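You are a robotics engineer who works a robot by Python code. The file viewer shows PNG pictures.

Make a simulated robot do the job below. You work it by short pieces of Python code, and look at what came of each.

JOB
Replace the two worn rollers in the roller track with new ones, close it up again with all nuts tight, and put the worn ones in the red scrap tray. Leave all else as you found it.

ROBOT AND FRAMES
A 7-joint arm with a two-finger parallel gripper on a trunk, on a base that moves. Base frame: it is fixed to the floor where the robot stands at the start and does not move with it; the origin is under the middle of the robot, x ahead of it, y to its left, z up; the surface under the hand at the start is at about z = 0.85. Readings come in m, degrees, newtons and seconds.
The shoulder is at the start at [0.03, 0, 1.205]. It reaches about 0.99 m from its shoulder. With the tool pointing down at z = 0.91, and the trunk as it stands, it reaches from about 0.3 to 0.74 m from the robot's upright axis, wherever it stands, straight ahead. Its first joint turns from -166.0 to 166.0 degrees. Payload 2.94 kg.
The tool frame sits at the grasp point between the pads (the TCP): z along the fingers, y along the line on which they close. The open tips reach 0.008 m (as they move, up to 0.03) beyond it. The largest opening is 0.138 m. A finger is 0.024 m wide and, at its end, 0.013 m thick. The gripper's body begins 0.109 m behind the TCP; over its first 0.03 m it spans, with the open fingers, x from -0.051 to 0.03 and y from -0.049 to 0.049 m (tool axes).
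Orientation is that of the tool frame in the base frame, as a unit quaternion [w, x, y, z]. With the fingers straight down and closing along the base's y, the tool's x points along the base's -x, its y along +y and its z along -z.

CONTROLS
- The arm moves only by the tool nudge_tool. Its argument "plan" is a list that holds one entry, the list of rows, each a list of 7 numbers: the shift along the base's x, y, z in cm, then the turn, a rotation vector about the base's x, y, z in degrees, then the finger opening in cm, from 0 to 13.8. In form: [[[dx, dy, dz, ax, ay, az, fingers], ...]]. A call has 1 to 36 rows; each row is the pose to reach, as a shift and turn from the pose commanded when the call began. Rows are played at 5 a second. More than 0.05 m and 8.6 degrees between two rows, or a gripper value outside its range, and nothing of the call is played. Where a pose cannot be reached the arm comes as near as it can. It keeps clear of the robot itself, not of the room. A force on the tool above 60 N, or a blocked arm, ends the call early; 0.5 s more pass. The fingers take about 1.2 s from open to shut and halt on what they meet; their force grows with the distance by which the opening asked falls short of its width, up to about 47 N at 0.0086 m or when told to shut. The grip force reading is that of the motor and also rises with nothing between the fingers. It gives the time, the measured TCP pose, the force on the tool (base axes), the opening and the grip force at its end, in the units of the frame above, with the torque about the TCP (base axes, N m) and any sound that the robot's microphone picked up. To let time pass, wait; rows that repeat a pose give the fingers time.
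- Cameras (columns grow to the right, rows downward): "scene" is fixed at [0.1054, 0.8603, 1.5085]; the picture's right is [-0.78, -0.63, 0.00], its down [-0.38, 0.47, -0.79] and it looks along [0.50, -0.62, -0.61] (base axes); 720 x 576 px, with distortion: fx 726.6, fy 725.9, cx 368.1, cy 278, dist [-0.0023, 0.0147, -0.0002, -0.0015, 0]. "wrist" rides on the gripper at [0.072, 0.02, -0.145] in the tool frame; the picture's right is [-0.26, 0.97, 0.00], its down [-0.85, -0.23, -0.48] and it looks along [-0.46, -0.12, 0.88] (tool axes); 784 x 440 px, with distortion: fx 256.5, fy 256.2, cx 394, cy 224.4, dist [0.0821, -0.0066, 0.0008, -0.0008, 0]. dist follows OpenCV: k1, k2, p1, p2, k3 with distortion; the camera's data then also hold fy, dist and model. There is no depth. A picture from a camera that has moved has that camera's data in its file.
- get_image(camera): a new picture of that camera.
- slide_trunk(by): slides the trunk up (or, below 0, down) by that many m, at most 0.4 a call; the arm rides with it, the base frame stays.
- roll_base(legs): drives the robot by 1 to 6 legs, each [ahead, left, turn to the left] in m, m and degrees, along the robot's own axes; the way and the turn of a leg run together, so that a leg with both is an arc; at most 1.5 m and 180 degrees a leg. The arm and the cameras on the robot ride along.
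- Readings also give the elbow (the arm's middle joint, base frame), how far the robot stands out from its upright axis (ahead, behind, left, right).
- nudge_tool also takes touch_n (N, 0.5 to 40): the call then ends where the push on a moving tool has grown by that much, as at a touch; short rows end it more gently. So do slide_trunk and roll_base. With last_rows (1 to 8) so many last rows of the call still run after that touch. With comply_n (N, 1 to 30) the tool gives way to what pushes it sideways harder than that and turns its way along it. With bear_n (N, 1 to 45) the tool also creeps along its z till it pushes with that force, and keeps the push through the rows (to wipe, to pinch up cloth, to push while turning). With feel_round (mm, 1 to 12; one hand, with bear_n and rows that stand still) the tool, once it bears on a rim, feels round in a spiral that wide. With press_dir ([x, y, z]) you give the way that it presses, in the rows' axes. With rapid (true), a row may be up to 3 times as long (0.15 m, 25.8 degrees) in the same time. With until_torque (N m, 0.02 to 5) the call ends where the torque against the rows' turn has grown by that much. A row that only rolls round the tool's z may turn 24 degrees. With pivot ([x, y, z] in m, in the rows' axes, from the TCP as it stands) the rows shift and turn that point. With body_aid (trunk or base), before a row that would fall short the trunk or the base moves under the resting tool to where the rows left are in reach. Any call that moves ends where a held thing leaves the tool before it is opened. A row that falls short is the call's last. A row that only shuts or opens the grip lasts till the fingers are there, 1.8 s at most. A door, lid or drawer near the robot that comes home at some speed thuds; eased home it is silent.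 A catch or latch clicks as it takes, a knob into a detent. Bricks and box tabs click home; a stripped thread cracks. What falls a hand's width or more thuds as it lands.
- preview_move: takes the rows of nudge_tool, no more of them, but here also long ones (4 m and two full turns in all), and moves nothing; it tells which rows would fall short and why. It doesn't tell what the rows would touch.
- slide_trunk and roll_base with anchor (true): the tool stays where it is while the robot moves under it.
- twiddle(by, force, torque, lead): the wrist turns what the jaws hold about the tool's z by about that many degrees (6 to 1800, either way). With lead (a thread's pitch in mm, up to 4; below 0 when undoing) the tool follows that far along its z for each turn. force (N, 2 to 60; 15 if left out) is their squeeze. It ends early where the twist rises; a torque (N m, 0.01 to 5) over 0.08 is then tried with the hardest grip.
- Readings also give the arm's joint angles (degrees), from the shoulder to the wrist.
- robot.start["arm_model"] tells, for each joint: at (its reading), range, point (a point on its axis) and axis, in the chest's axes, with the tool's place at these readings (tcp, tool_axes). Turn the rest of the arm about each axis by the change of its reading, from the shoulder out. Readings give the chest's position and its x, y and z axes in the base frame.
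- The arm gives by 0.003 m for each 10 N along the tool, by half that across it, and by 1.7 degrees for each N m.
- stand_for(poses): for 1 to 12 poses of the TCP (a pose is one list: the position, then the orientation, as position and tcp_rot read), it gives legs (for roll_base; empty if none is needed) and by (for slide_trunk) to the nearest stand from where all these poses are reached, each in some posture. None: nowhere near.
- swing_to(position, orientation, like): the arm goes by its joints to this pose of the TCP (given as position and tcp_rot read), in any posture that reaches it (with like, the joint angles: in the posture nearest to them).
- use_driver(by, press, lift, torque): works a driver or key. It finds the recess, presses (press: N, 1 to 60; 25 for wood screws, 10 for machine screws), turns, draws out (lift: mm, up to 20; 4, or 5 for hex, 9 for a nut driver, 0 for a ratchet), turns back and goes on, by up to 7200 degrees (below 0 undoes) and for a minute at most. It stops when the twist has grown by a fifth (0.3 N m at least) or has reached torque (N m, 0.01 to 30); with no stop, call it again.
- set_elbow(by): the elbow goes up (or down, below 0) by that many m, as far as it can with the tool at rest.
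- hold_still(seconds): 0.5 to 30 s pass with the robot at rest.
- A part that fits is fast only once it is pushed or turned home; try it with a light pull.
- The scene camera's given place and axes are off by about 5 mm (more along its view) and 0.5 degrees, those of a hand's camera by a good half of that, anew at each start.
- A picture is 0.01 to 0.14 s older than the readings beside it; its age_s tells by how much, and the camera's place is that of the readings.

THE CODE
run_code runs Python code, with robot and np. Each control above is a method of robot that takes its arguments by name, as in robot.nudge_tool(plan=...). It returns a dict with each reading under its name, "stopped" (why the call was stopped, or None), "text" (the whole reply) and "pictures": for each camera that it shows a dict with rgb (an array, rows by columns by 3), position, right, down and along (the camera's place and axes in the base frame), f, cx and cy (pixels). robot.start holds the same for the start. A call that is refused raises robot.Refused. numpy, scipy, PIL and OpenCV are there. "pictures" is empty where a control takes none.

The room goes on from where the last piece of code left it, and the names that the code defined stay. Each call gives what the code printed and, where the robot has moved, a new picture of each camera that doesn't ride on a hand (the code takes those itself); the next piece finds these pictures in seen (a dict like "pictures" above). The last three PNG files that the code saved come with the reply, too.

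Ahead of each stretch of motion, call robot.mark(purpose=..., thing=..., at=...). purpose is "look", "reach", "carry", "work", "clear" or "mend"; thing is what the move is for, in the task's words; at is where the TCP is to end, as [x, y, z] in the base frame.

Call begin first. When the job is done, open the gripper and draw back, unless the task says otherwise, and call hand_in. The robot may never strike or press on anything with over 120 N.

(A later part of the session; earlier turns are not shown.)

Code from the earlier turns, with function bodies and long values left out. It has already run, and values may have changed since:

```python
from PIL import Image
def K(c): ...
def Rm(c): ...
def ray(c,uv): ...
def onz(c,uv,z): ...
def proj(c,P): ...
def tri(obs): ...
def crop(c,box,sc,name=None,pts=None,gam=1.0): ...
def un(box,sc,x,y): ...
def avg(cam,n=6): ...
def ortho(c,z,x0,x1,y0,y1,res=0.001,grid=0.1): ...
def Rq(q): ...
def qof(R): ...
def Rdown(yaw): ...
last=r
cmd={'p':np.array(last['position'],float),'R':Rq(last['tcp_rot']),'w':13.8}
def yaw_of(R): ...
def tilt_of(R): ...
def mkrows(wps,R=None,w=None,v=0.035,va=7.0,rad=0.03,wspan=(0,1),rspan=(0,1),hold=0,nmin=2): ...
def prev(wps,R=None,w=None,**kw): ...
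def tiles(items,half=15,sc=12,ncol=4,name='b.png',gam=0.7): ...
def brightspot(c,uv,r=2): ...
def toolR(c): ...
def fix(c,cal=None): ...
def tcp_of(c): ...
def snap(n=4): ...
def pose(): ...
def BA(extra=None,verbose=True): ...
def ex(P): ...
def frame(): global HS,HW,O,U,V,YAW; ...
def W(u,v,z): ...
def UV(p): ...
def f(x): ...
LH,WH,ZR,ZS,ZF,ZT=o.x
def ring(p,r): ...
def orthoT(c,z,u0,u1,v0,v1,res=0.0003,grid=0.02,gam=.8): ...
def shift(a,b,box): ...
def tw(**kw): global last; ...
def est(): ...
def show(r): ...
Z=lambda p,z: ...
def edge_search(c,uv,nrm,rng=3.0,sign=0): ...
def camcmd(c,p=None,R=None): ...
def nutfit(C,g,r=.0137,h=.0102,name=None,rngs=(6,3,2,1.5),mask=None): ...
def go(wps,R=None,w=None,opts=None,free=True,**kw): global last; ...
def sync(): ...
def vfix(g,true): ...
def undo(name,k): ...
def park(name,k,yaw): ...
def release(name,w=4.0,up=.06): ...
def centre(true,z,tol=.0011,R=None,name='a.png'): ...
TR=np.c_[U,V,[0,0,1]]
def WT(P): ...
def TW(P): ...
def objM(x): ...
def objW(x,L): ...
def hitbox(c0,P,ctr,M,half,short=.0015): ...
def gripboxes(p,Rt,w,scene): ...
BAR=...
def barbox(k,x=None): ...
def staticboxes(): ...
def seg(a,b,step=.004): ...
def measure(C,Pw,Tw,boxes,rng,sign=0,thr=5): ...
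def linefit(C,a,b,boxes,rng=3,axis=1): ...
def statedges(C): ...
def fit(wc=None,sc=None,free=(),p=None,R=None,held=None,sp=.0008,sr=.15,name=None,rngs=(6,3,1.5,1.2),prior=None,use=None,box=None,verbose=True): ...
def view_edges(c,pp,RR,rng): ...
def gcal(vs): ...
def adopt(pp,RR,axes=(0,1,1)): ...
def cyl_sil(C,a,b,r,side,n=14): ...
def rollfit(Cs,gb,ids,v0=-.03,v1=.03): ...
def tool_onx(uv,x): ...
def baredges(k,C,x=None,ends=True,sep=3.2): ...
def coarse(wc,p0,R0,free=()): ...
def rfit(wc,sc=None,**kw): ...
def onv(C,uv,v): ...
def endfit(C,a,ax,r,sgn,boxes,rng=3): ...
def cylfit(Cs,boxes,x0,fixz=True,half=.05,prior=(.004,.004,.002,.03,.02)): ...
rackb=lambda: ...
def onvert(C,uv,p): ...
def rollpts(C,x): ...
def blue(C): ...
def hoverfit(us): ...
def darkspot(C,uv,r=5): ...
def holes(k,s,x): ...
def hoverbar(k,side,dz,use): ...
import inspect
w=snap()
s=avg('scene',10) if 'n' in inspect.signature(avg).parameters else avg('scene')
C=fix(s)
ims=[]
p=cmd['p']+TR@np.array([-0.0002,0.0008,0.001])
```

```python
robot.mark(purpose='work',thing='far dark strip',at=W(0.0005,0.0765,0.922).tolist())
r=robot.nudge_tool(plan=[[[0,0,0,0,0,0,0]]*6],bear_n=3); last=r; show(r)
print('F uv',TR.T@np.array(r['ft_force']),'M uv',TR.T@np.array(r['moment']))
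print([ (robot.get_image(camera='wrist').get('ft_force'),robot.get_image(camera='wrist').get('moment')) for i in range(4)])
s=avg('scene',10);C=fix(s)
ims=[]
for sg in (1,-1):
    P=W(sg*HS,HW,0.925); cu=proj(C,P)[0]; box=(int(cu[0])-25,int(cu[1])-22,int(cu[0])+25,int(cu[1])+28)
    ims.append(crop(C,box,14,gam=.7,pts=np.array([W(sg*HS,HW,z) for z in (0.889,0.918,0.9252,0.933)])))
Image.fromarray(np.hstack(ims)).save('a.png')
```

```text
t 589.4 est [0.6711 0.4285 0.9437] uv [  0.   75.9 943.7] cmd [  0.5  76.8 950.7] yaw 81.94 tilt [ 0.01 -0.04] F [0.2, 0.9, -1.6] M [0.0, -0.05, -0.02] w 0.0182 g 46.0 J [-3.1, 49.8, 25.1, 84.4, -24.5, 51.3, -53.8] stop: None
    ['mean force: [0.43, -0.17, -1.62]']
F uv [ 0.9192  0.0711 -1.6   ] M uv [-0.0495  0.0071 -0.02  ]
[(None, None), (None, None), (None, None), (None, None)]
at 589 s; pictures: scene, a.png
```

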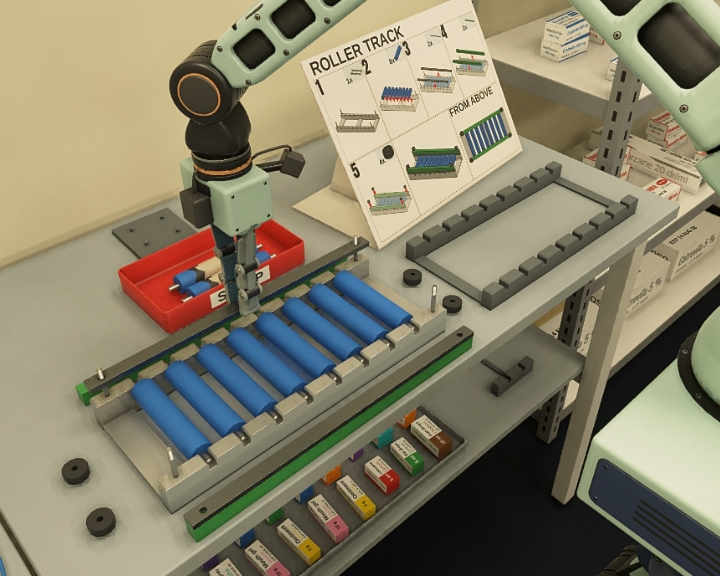

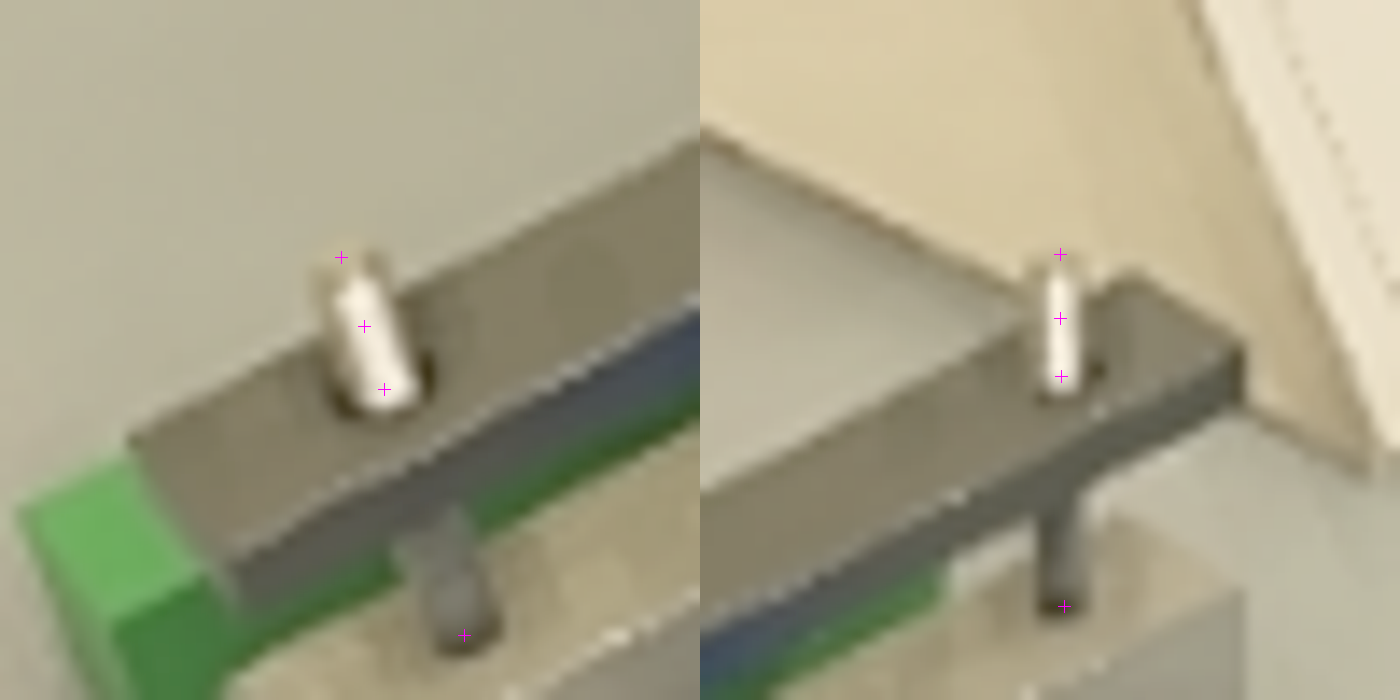

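```python
pe,Re=est(); cmd['p']=Z((cmd['p']+pe)/2,pe[2])
robot.mark(purpose='carry',thing='far dark strip',at=Z(cmd['p'],0.922).tolist())
go([Z(cmd['p'],0.9205)],v=.005,opts=dict(touch_n=6),free=False)
s=avg('scene',10);C=fix(s)
ims=[]
for sg in (1,-1):
    P=W(sg*HS,HW,0.91); cu=proj(C,P)[0]; box=(int(cu[0])-25,int(cu[1])-22,int(cu[0])+25,int(cu[1])+28)
    ims.append(crop(C,box,14,gam=.7,pts=np.array([W(sg*HS,HW,z) for z in (0.889,0.8962,0.918,0.933)])))
Image.fromarray(np.hstack(ims)).save('a.png')
```

```text
t 591.9 est [0.6714 0.4291 0.9224] uv [  0.7  76.1 922.4] cmd [  0.3  76.3 922.4] yaw 81.96 tilt [-0.03 -0.  ] F [-1.0, 0.4, 0.2] M [0.01, 0.03, 0.03] w 0.0182 g 46.9 J [-3.6, 51.8, 24.3, 84.3, -25.2, 49.4, -53.4] stop: stopped in row 8: the force on the tool changed by as much as was asked; the commanded pose now lies on the row's line, as far along as the tool got
    ["stopped in row 8: the force on the tool changed by as much as was asked; the commanded pose now lies on the row's line, as far along as the tool got"]
at 592 s; pictures: scene, a.png
```

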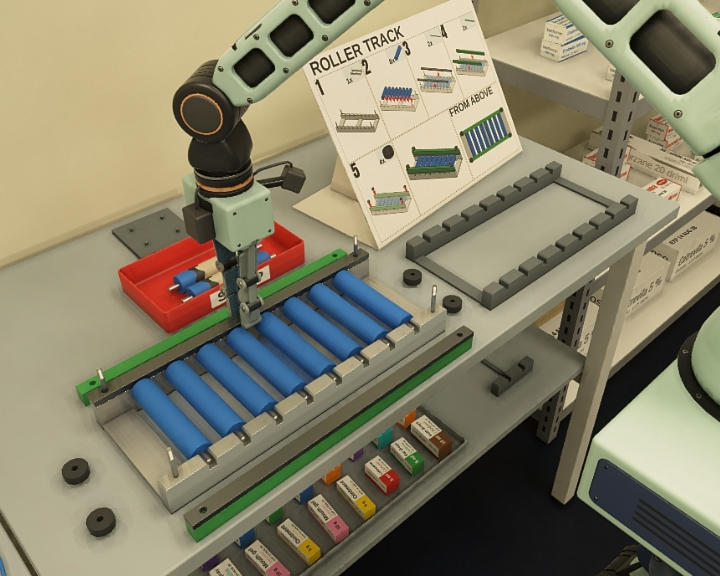

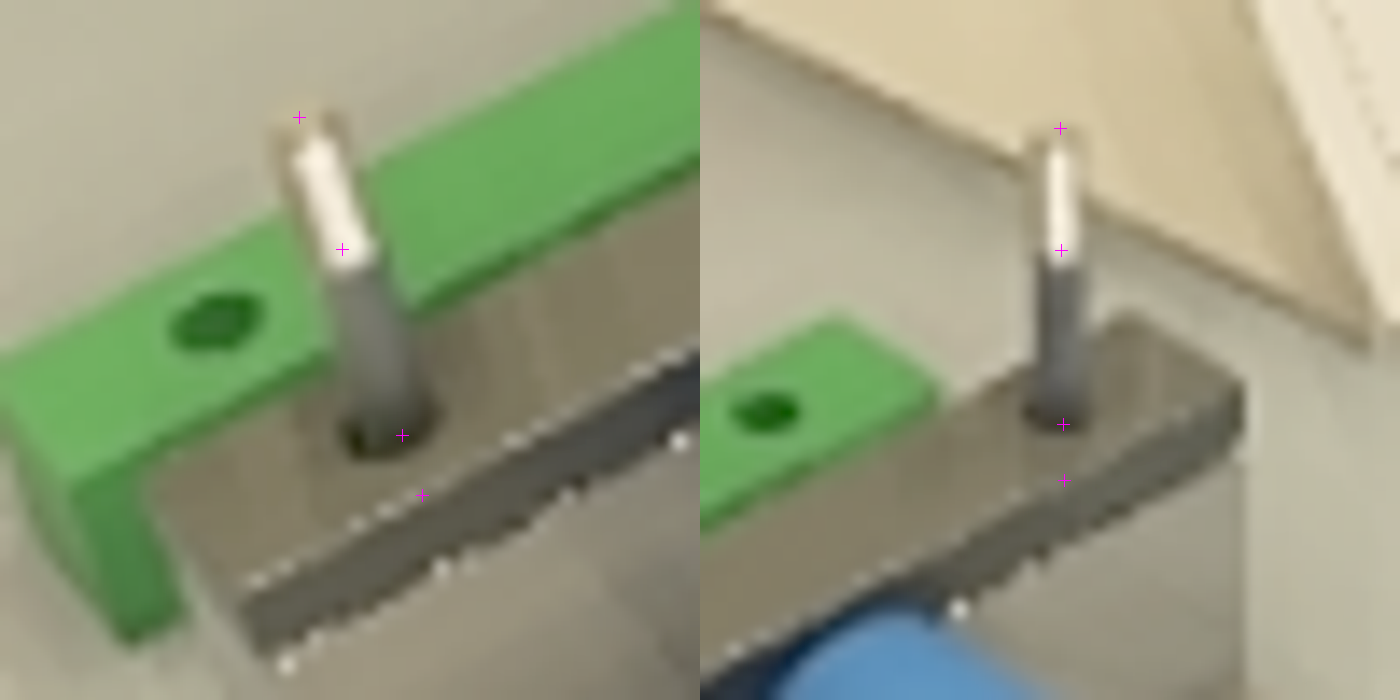

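```python
release('far dark strip',w=2.7,up=.03)
BAR['stripF']['x']=np.array([0.0005,0.0762,ZF,0,0,0])
tgt=W(-0.0022,-0.1226,0.918)
robot.mark(purpose='reach',thing='near dark strip',at=Z(tgt,0.9031).tolist())
go([Z(cmd['p'],0.955),Z(tgt,0.955),tgt],Rdown(YAW+90),hold=1)
w=snap(); s=avg('scene')
pp,RR,xs=rfit(w,s,free=['stripN'],name='f',use=['stripN','railN','stripF'])
```

```text
t 592.6 est [0.6704 0.4284 0.9236] uv [ -0.2  75.2 923.6] cmd [  0.3  76.3 922.4] yaw 81.85 tilt [-0.    0.15] F [0.3, 1.4, 3.8] M [0.03, 0.03, -0.03] w 0.0266 g 0.1 J [-3.4, 51.6, 24.3, 84.5, -25.1, 49.3, -53.5] stop: None
    ['mean force: [0.93, 1.14, 2.0]']
t 595.1 est [0.4711 0.4545 0.918 ] uv [  -2.5 -125.8  918. ] cmd [  -2.3 -124.2  918. ] yaw 81.89 tilt [0.02 0.02] F [0.0, 0.7, 0.4] M [-0.01, 0.0, -0.01] w 0.0266 g 0.0 J [-9.4, 32.5, 22.6, 125.2, -27.0, 27.0, -36.5] stop: None
coarse dv -1.2
hand uvz [  -2.47 -126.34  917.56] +- [0.8  0.1  0.19] yaw-YAW 90.02 tilt [-0.13  0.  ]  moved [ 0.    0.63 -0.43]
stripN [  -2.21 -122.15  870.33] [ 0.14 -0.09  0.18] +- [0.64 0.19 0.35] [0.16 0.24 0.49] holes L/R [[190.1, -121.7, 870.0], [-194.5, -122.6, 870.6]]
  edges [(0, 'railN', 32, -0.02), (0, 'stripN', 8, 0.03), (0, 'stripN', 29, -0.01), (0, 'stripF', 44, 0.19), (0, 'stripF', 45, -0.26), (0, None, 23, -0.03), (1, 'stripN', 86, -0.04), (1, 'stripN', 88, -0.09), (1, 'stripN', 88, 0.1), (1, 'stripN', 13, 0.01)]
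at 595 s; pictures: scene, f0.png, f1.png
```

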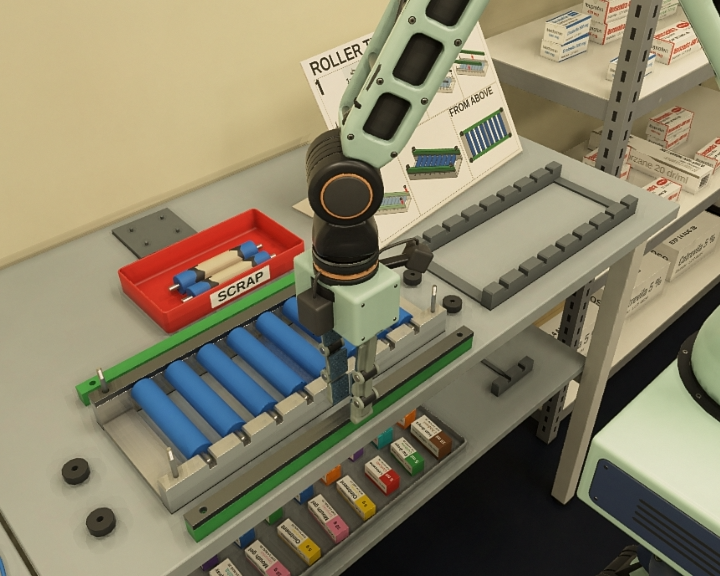

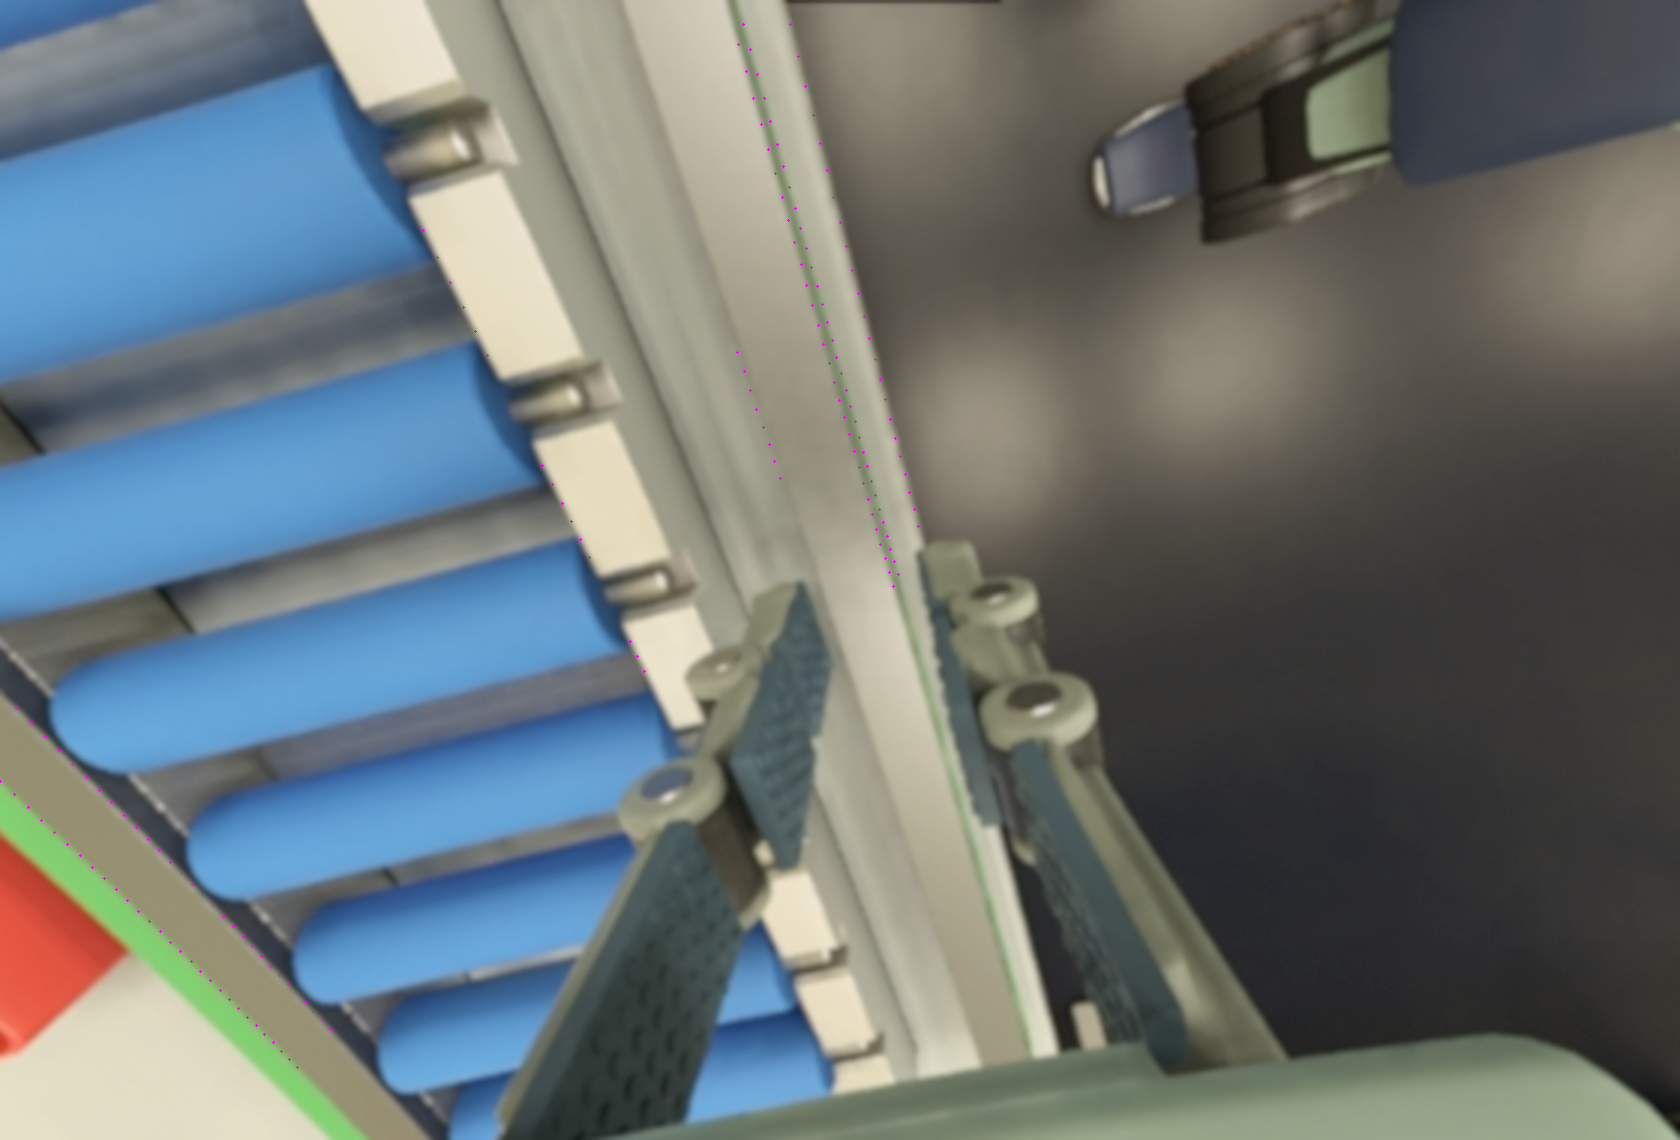

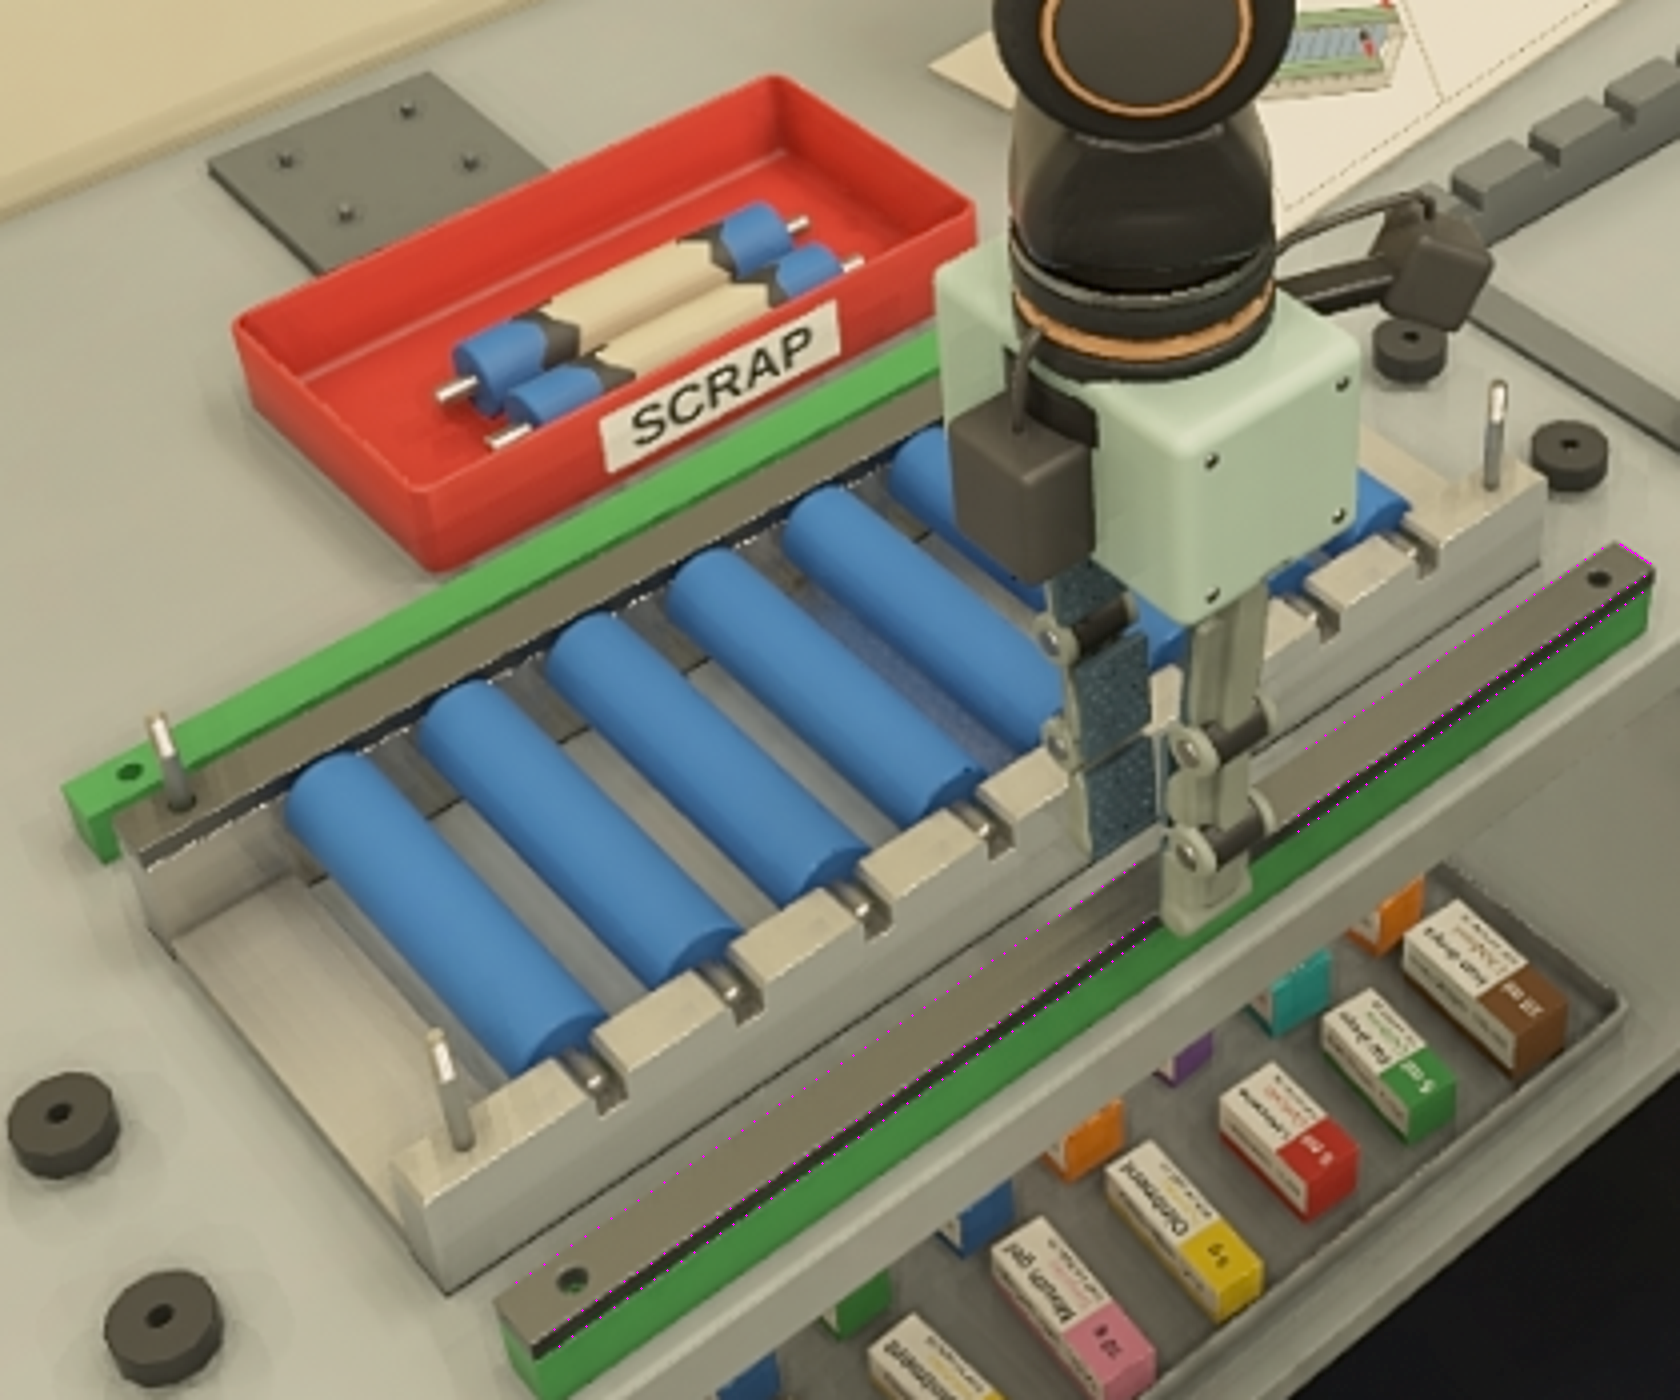

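```python
adopt(pp,RR,axes=(0,1,0))
tgt=W(-0.0022,-0.1224,0.9033)
go([Z(tgt,0.913),tgt],Rdown(YAW+90),v=.008,rad=.003,hold=1,opts=dict(touch_n=5),free=False)
w=snap(); s=avg('scene')
pp,RR,xs=rfit(w,s,free=['stripN'],name='f',use=['stripN','railN','stripF'])
```

```text
t 596.1 est [0.4762 0.4545 0.9036] uv [  -1.8 -120.7  903.6] cmd [  -2.2 -122.4  903.3] yaw 81.83 tilt [-0.01 -0.01] F [0.7, -0.2, 0.0] M [0.0, -0.04, -0.01] w 0.0266 g 0.1 J [-10.4, 34.9, 21.0, 124.1, -28.3, 25.6, -35.7] stop: None
coarse dv -1.5
hand uvz [  -1.78 -121.    903.65] +- [0.8  0.12 0.2 ] yaw-YAW 89.90 tilt [-0.3  -0.04]  moved [0.   1.23 0.02]
stripN [  -2.95 -123.28  871.99] [-0.35  0.61  0.29] +- [0.62 0.21 0.36] [0.15 0.23 0.5 ] holes L/R [[189.4, -124.4, 874.1], [-195.3, -122.1, 869.9]]
  edges [(0, 'railN', 22, -0.46), (0, 'stripN', 22, -0.21), (0, 'stripN', 14, 0.13), (0, 'stripF', 40, 0.18), (0, 'stripF', 41, -0.22), (0, None, 21, 0.33), (1, 'stripN', 83, -0.04), (1, 'stripN', 87, -0.06), (1, 'stripN', 87, 0.11), (1, 'stripN', 13, 0.0)]
at 596 s; pictures: scene, f0.png, f1.png
```

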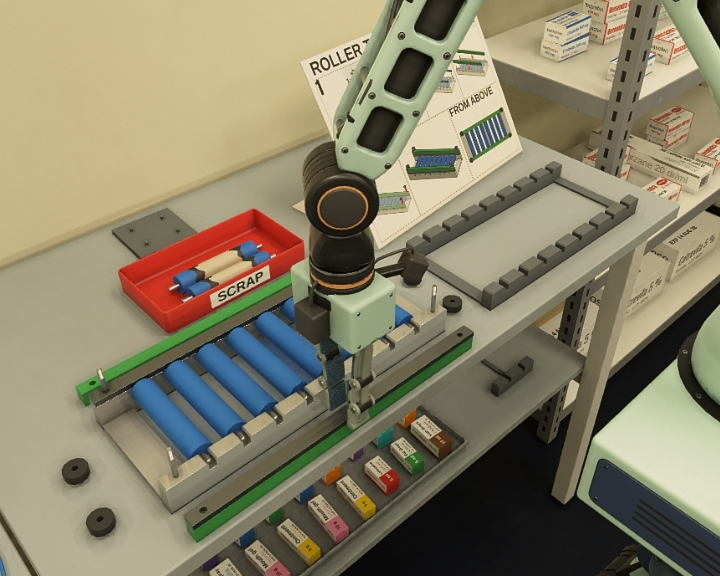

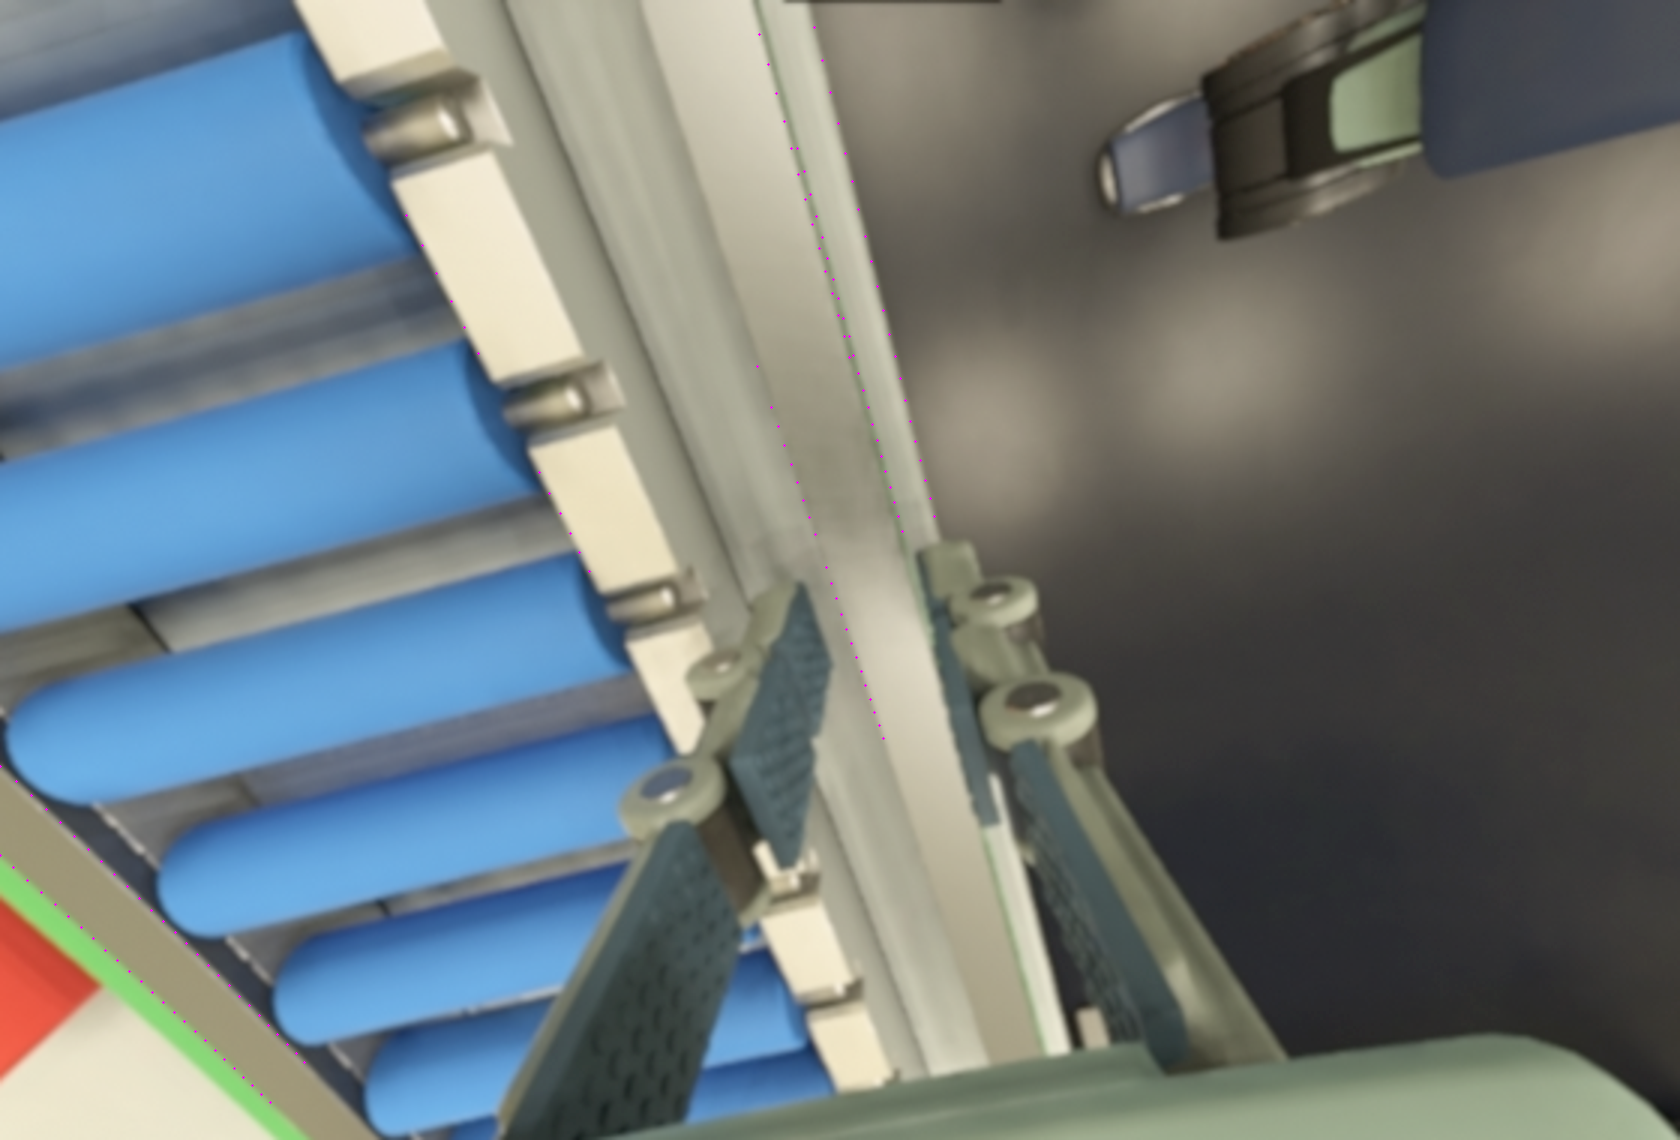

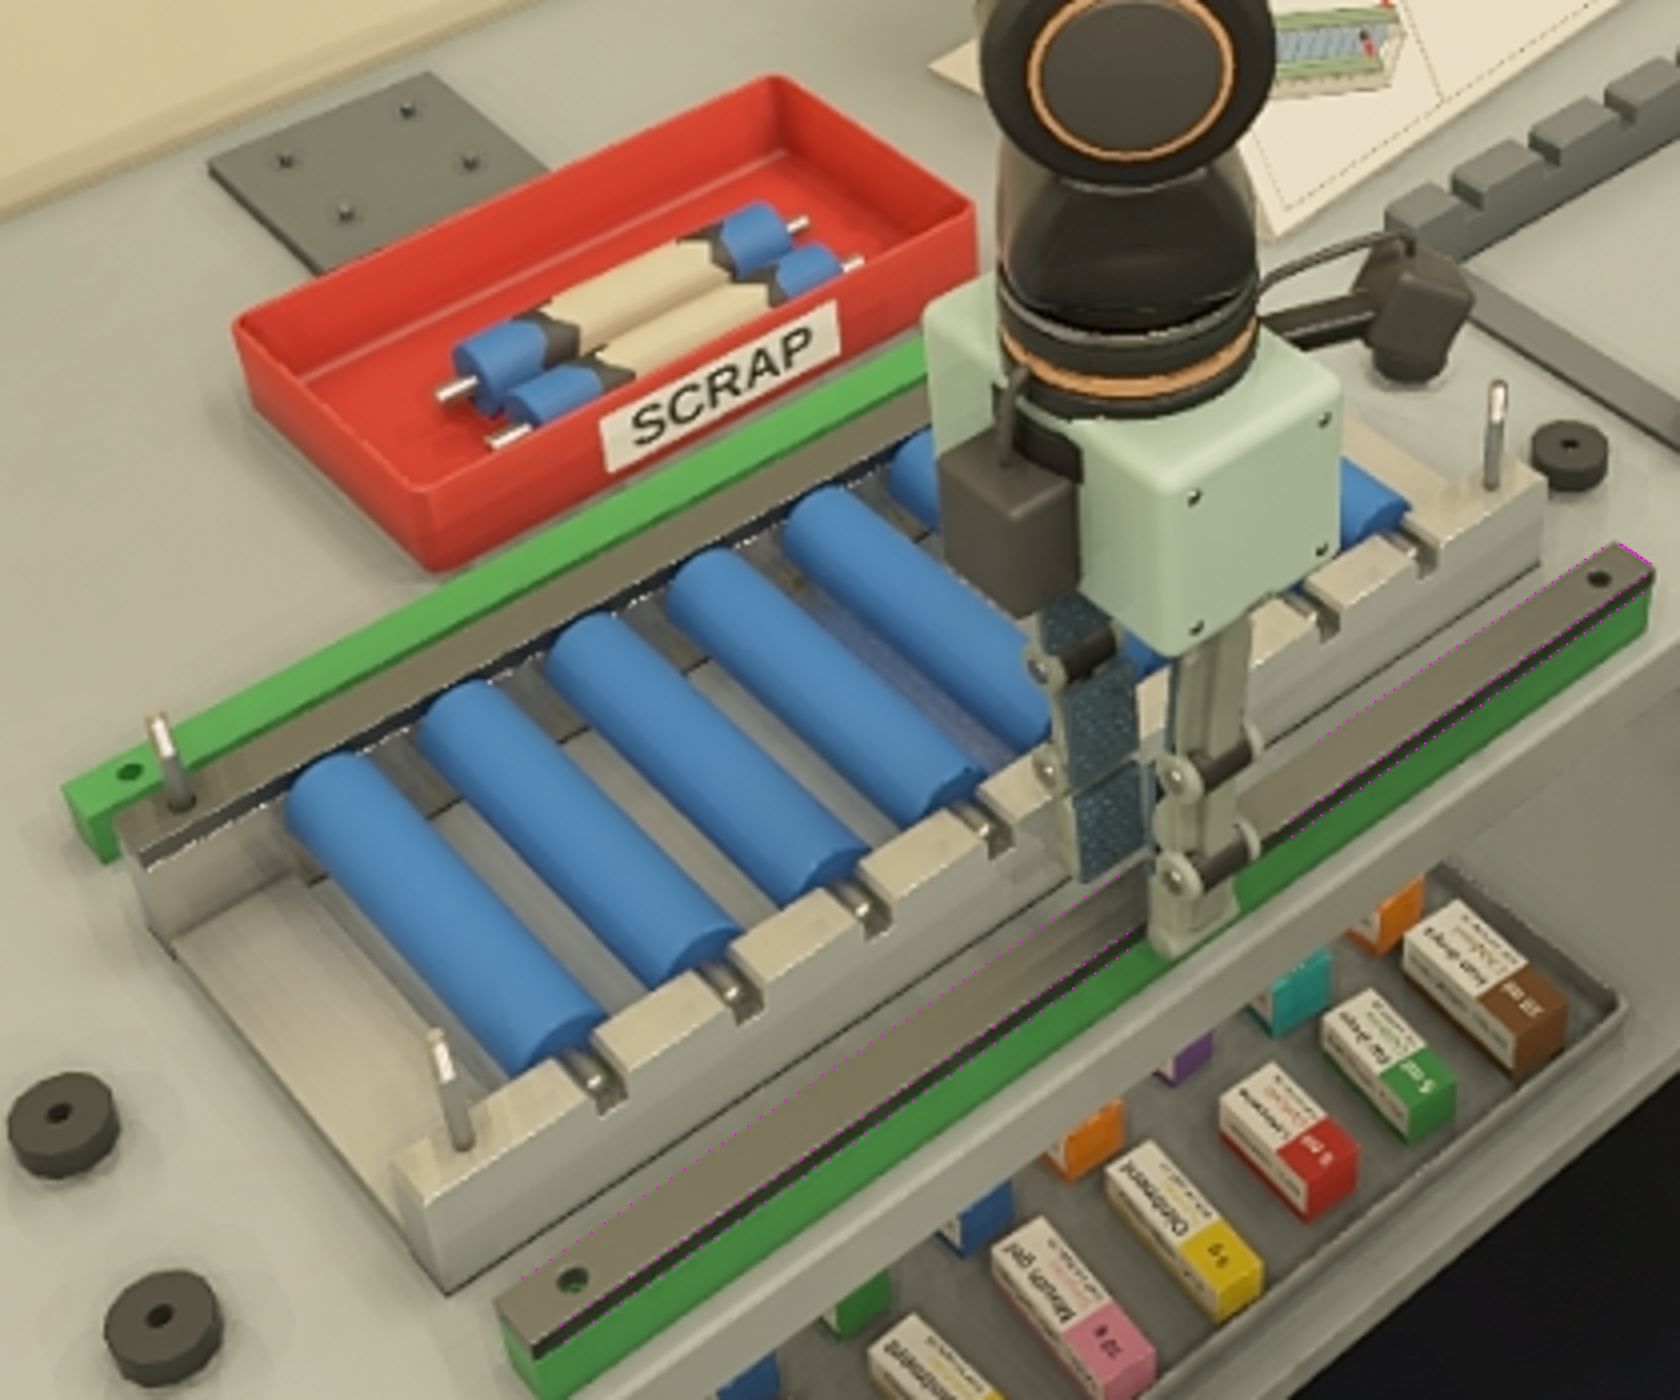

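```python
go([cmd['p']],w=0,nmin=2)
cmd['p']=W(-0.002,-0.1211,0.9035); cmd['n']=np.array([6.,6,6])
tgt=W(0.0002,-HW,0.970)
robot.mark(purpose='carry',thing='near dark strip',at=Z(tgt,0.922).tolist())
go([Z(cmd['p'],0.975),Z(tgt,0.975),tgt],hold=2,rad=.02,v=.025,free=False)
pp,RR,E=hoverbar('stripN',-1,0.0256,use=['stripF','railN'])
```

```text
t 596.9 est [0.4764 0.4546 0.9039] uv [  -1.6 -120.5  903.9] cmd [  -2.2 -122.4  903.3] yaw 81.79 tilt [ 0.03 -0.06] F [-0.1, 0.4, 0.1] M [0.0, -0.04, -0.03] w 0.018 g 46.8 J [-10.6, 34.8, 21.0, 124.2, -28.3, 25.5, -35.5] stop: None
    ['mean force: [-0.15, -0.35, -0.04]']
t 598.8 est [0.5212 0.4501 0.9694] uv [  0.3 -75.5 969.4] cmd [  0.2 -75.9 970. ] yaw 81.80 tilt [-0.06 -0.  ] F [-1.0, 0.3, -1.2] M [0.0, 0.01, -0.02] w 0.018 g 46.9 J [-3.4, 30.6, 27.3, 115.9, -21.9, 38.5, -44.7] stop: None
    ['mean force: [0.34, -0.19, -1.68]']
coarse dv -0.6
hand uvz [  0.25 -75.59 969.87] +- [0.8  0.22 0.21] yaw-YAW 89.95 tilt [-0.3   0.02]  moved [0.   0.55 0.5 ]
stripN [  0.28 -75.49 937.51] [ 0.09 -0.14 -0.14] +- [0.57 0.23 0.3 ] [0.12 0.15 0.36] holes L/R [[192.6, -75.2, 937.0], [-192.1, -75.8, 938.0]]
  edges [(0, 'railN', 46, -0.26), (0, 'stripN', 27, 0.02), (0, 'stripN', 21, -0.06), (0, 'stripF', 57, 0.26), (0, 'stripF', 53, -0.46), (0, None, 40, 0.52), (1, 'stripN', 86, 0.04), (1, 'stripN', 89, -0.02), (1, 'stripN', 88, 0.03), (1, 'stripN', 13, -0.03)]
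holes from spots [[192.1, -74.8, 944.2], [-191.7, -76.1, 945.2]]
to go: du -0.19 dv -0.39 mm, dyaw 0.19 deg
at 599 s; pictures: scene, f0.png, f1.png, holes.png
```

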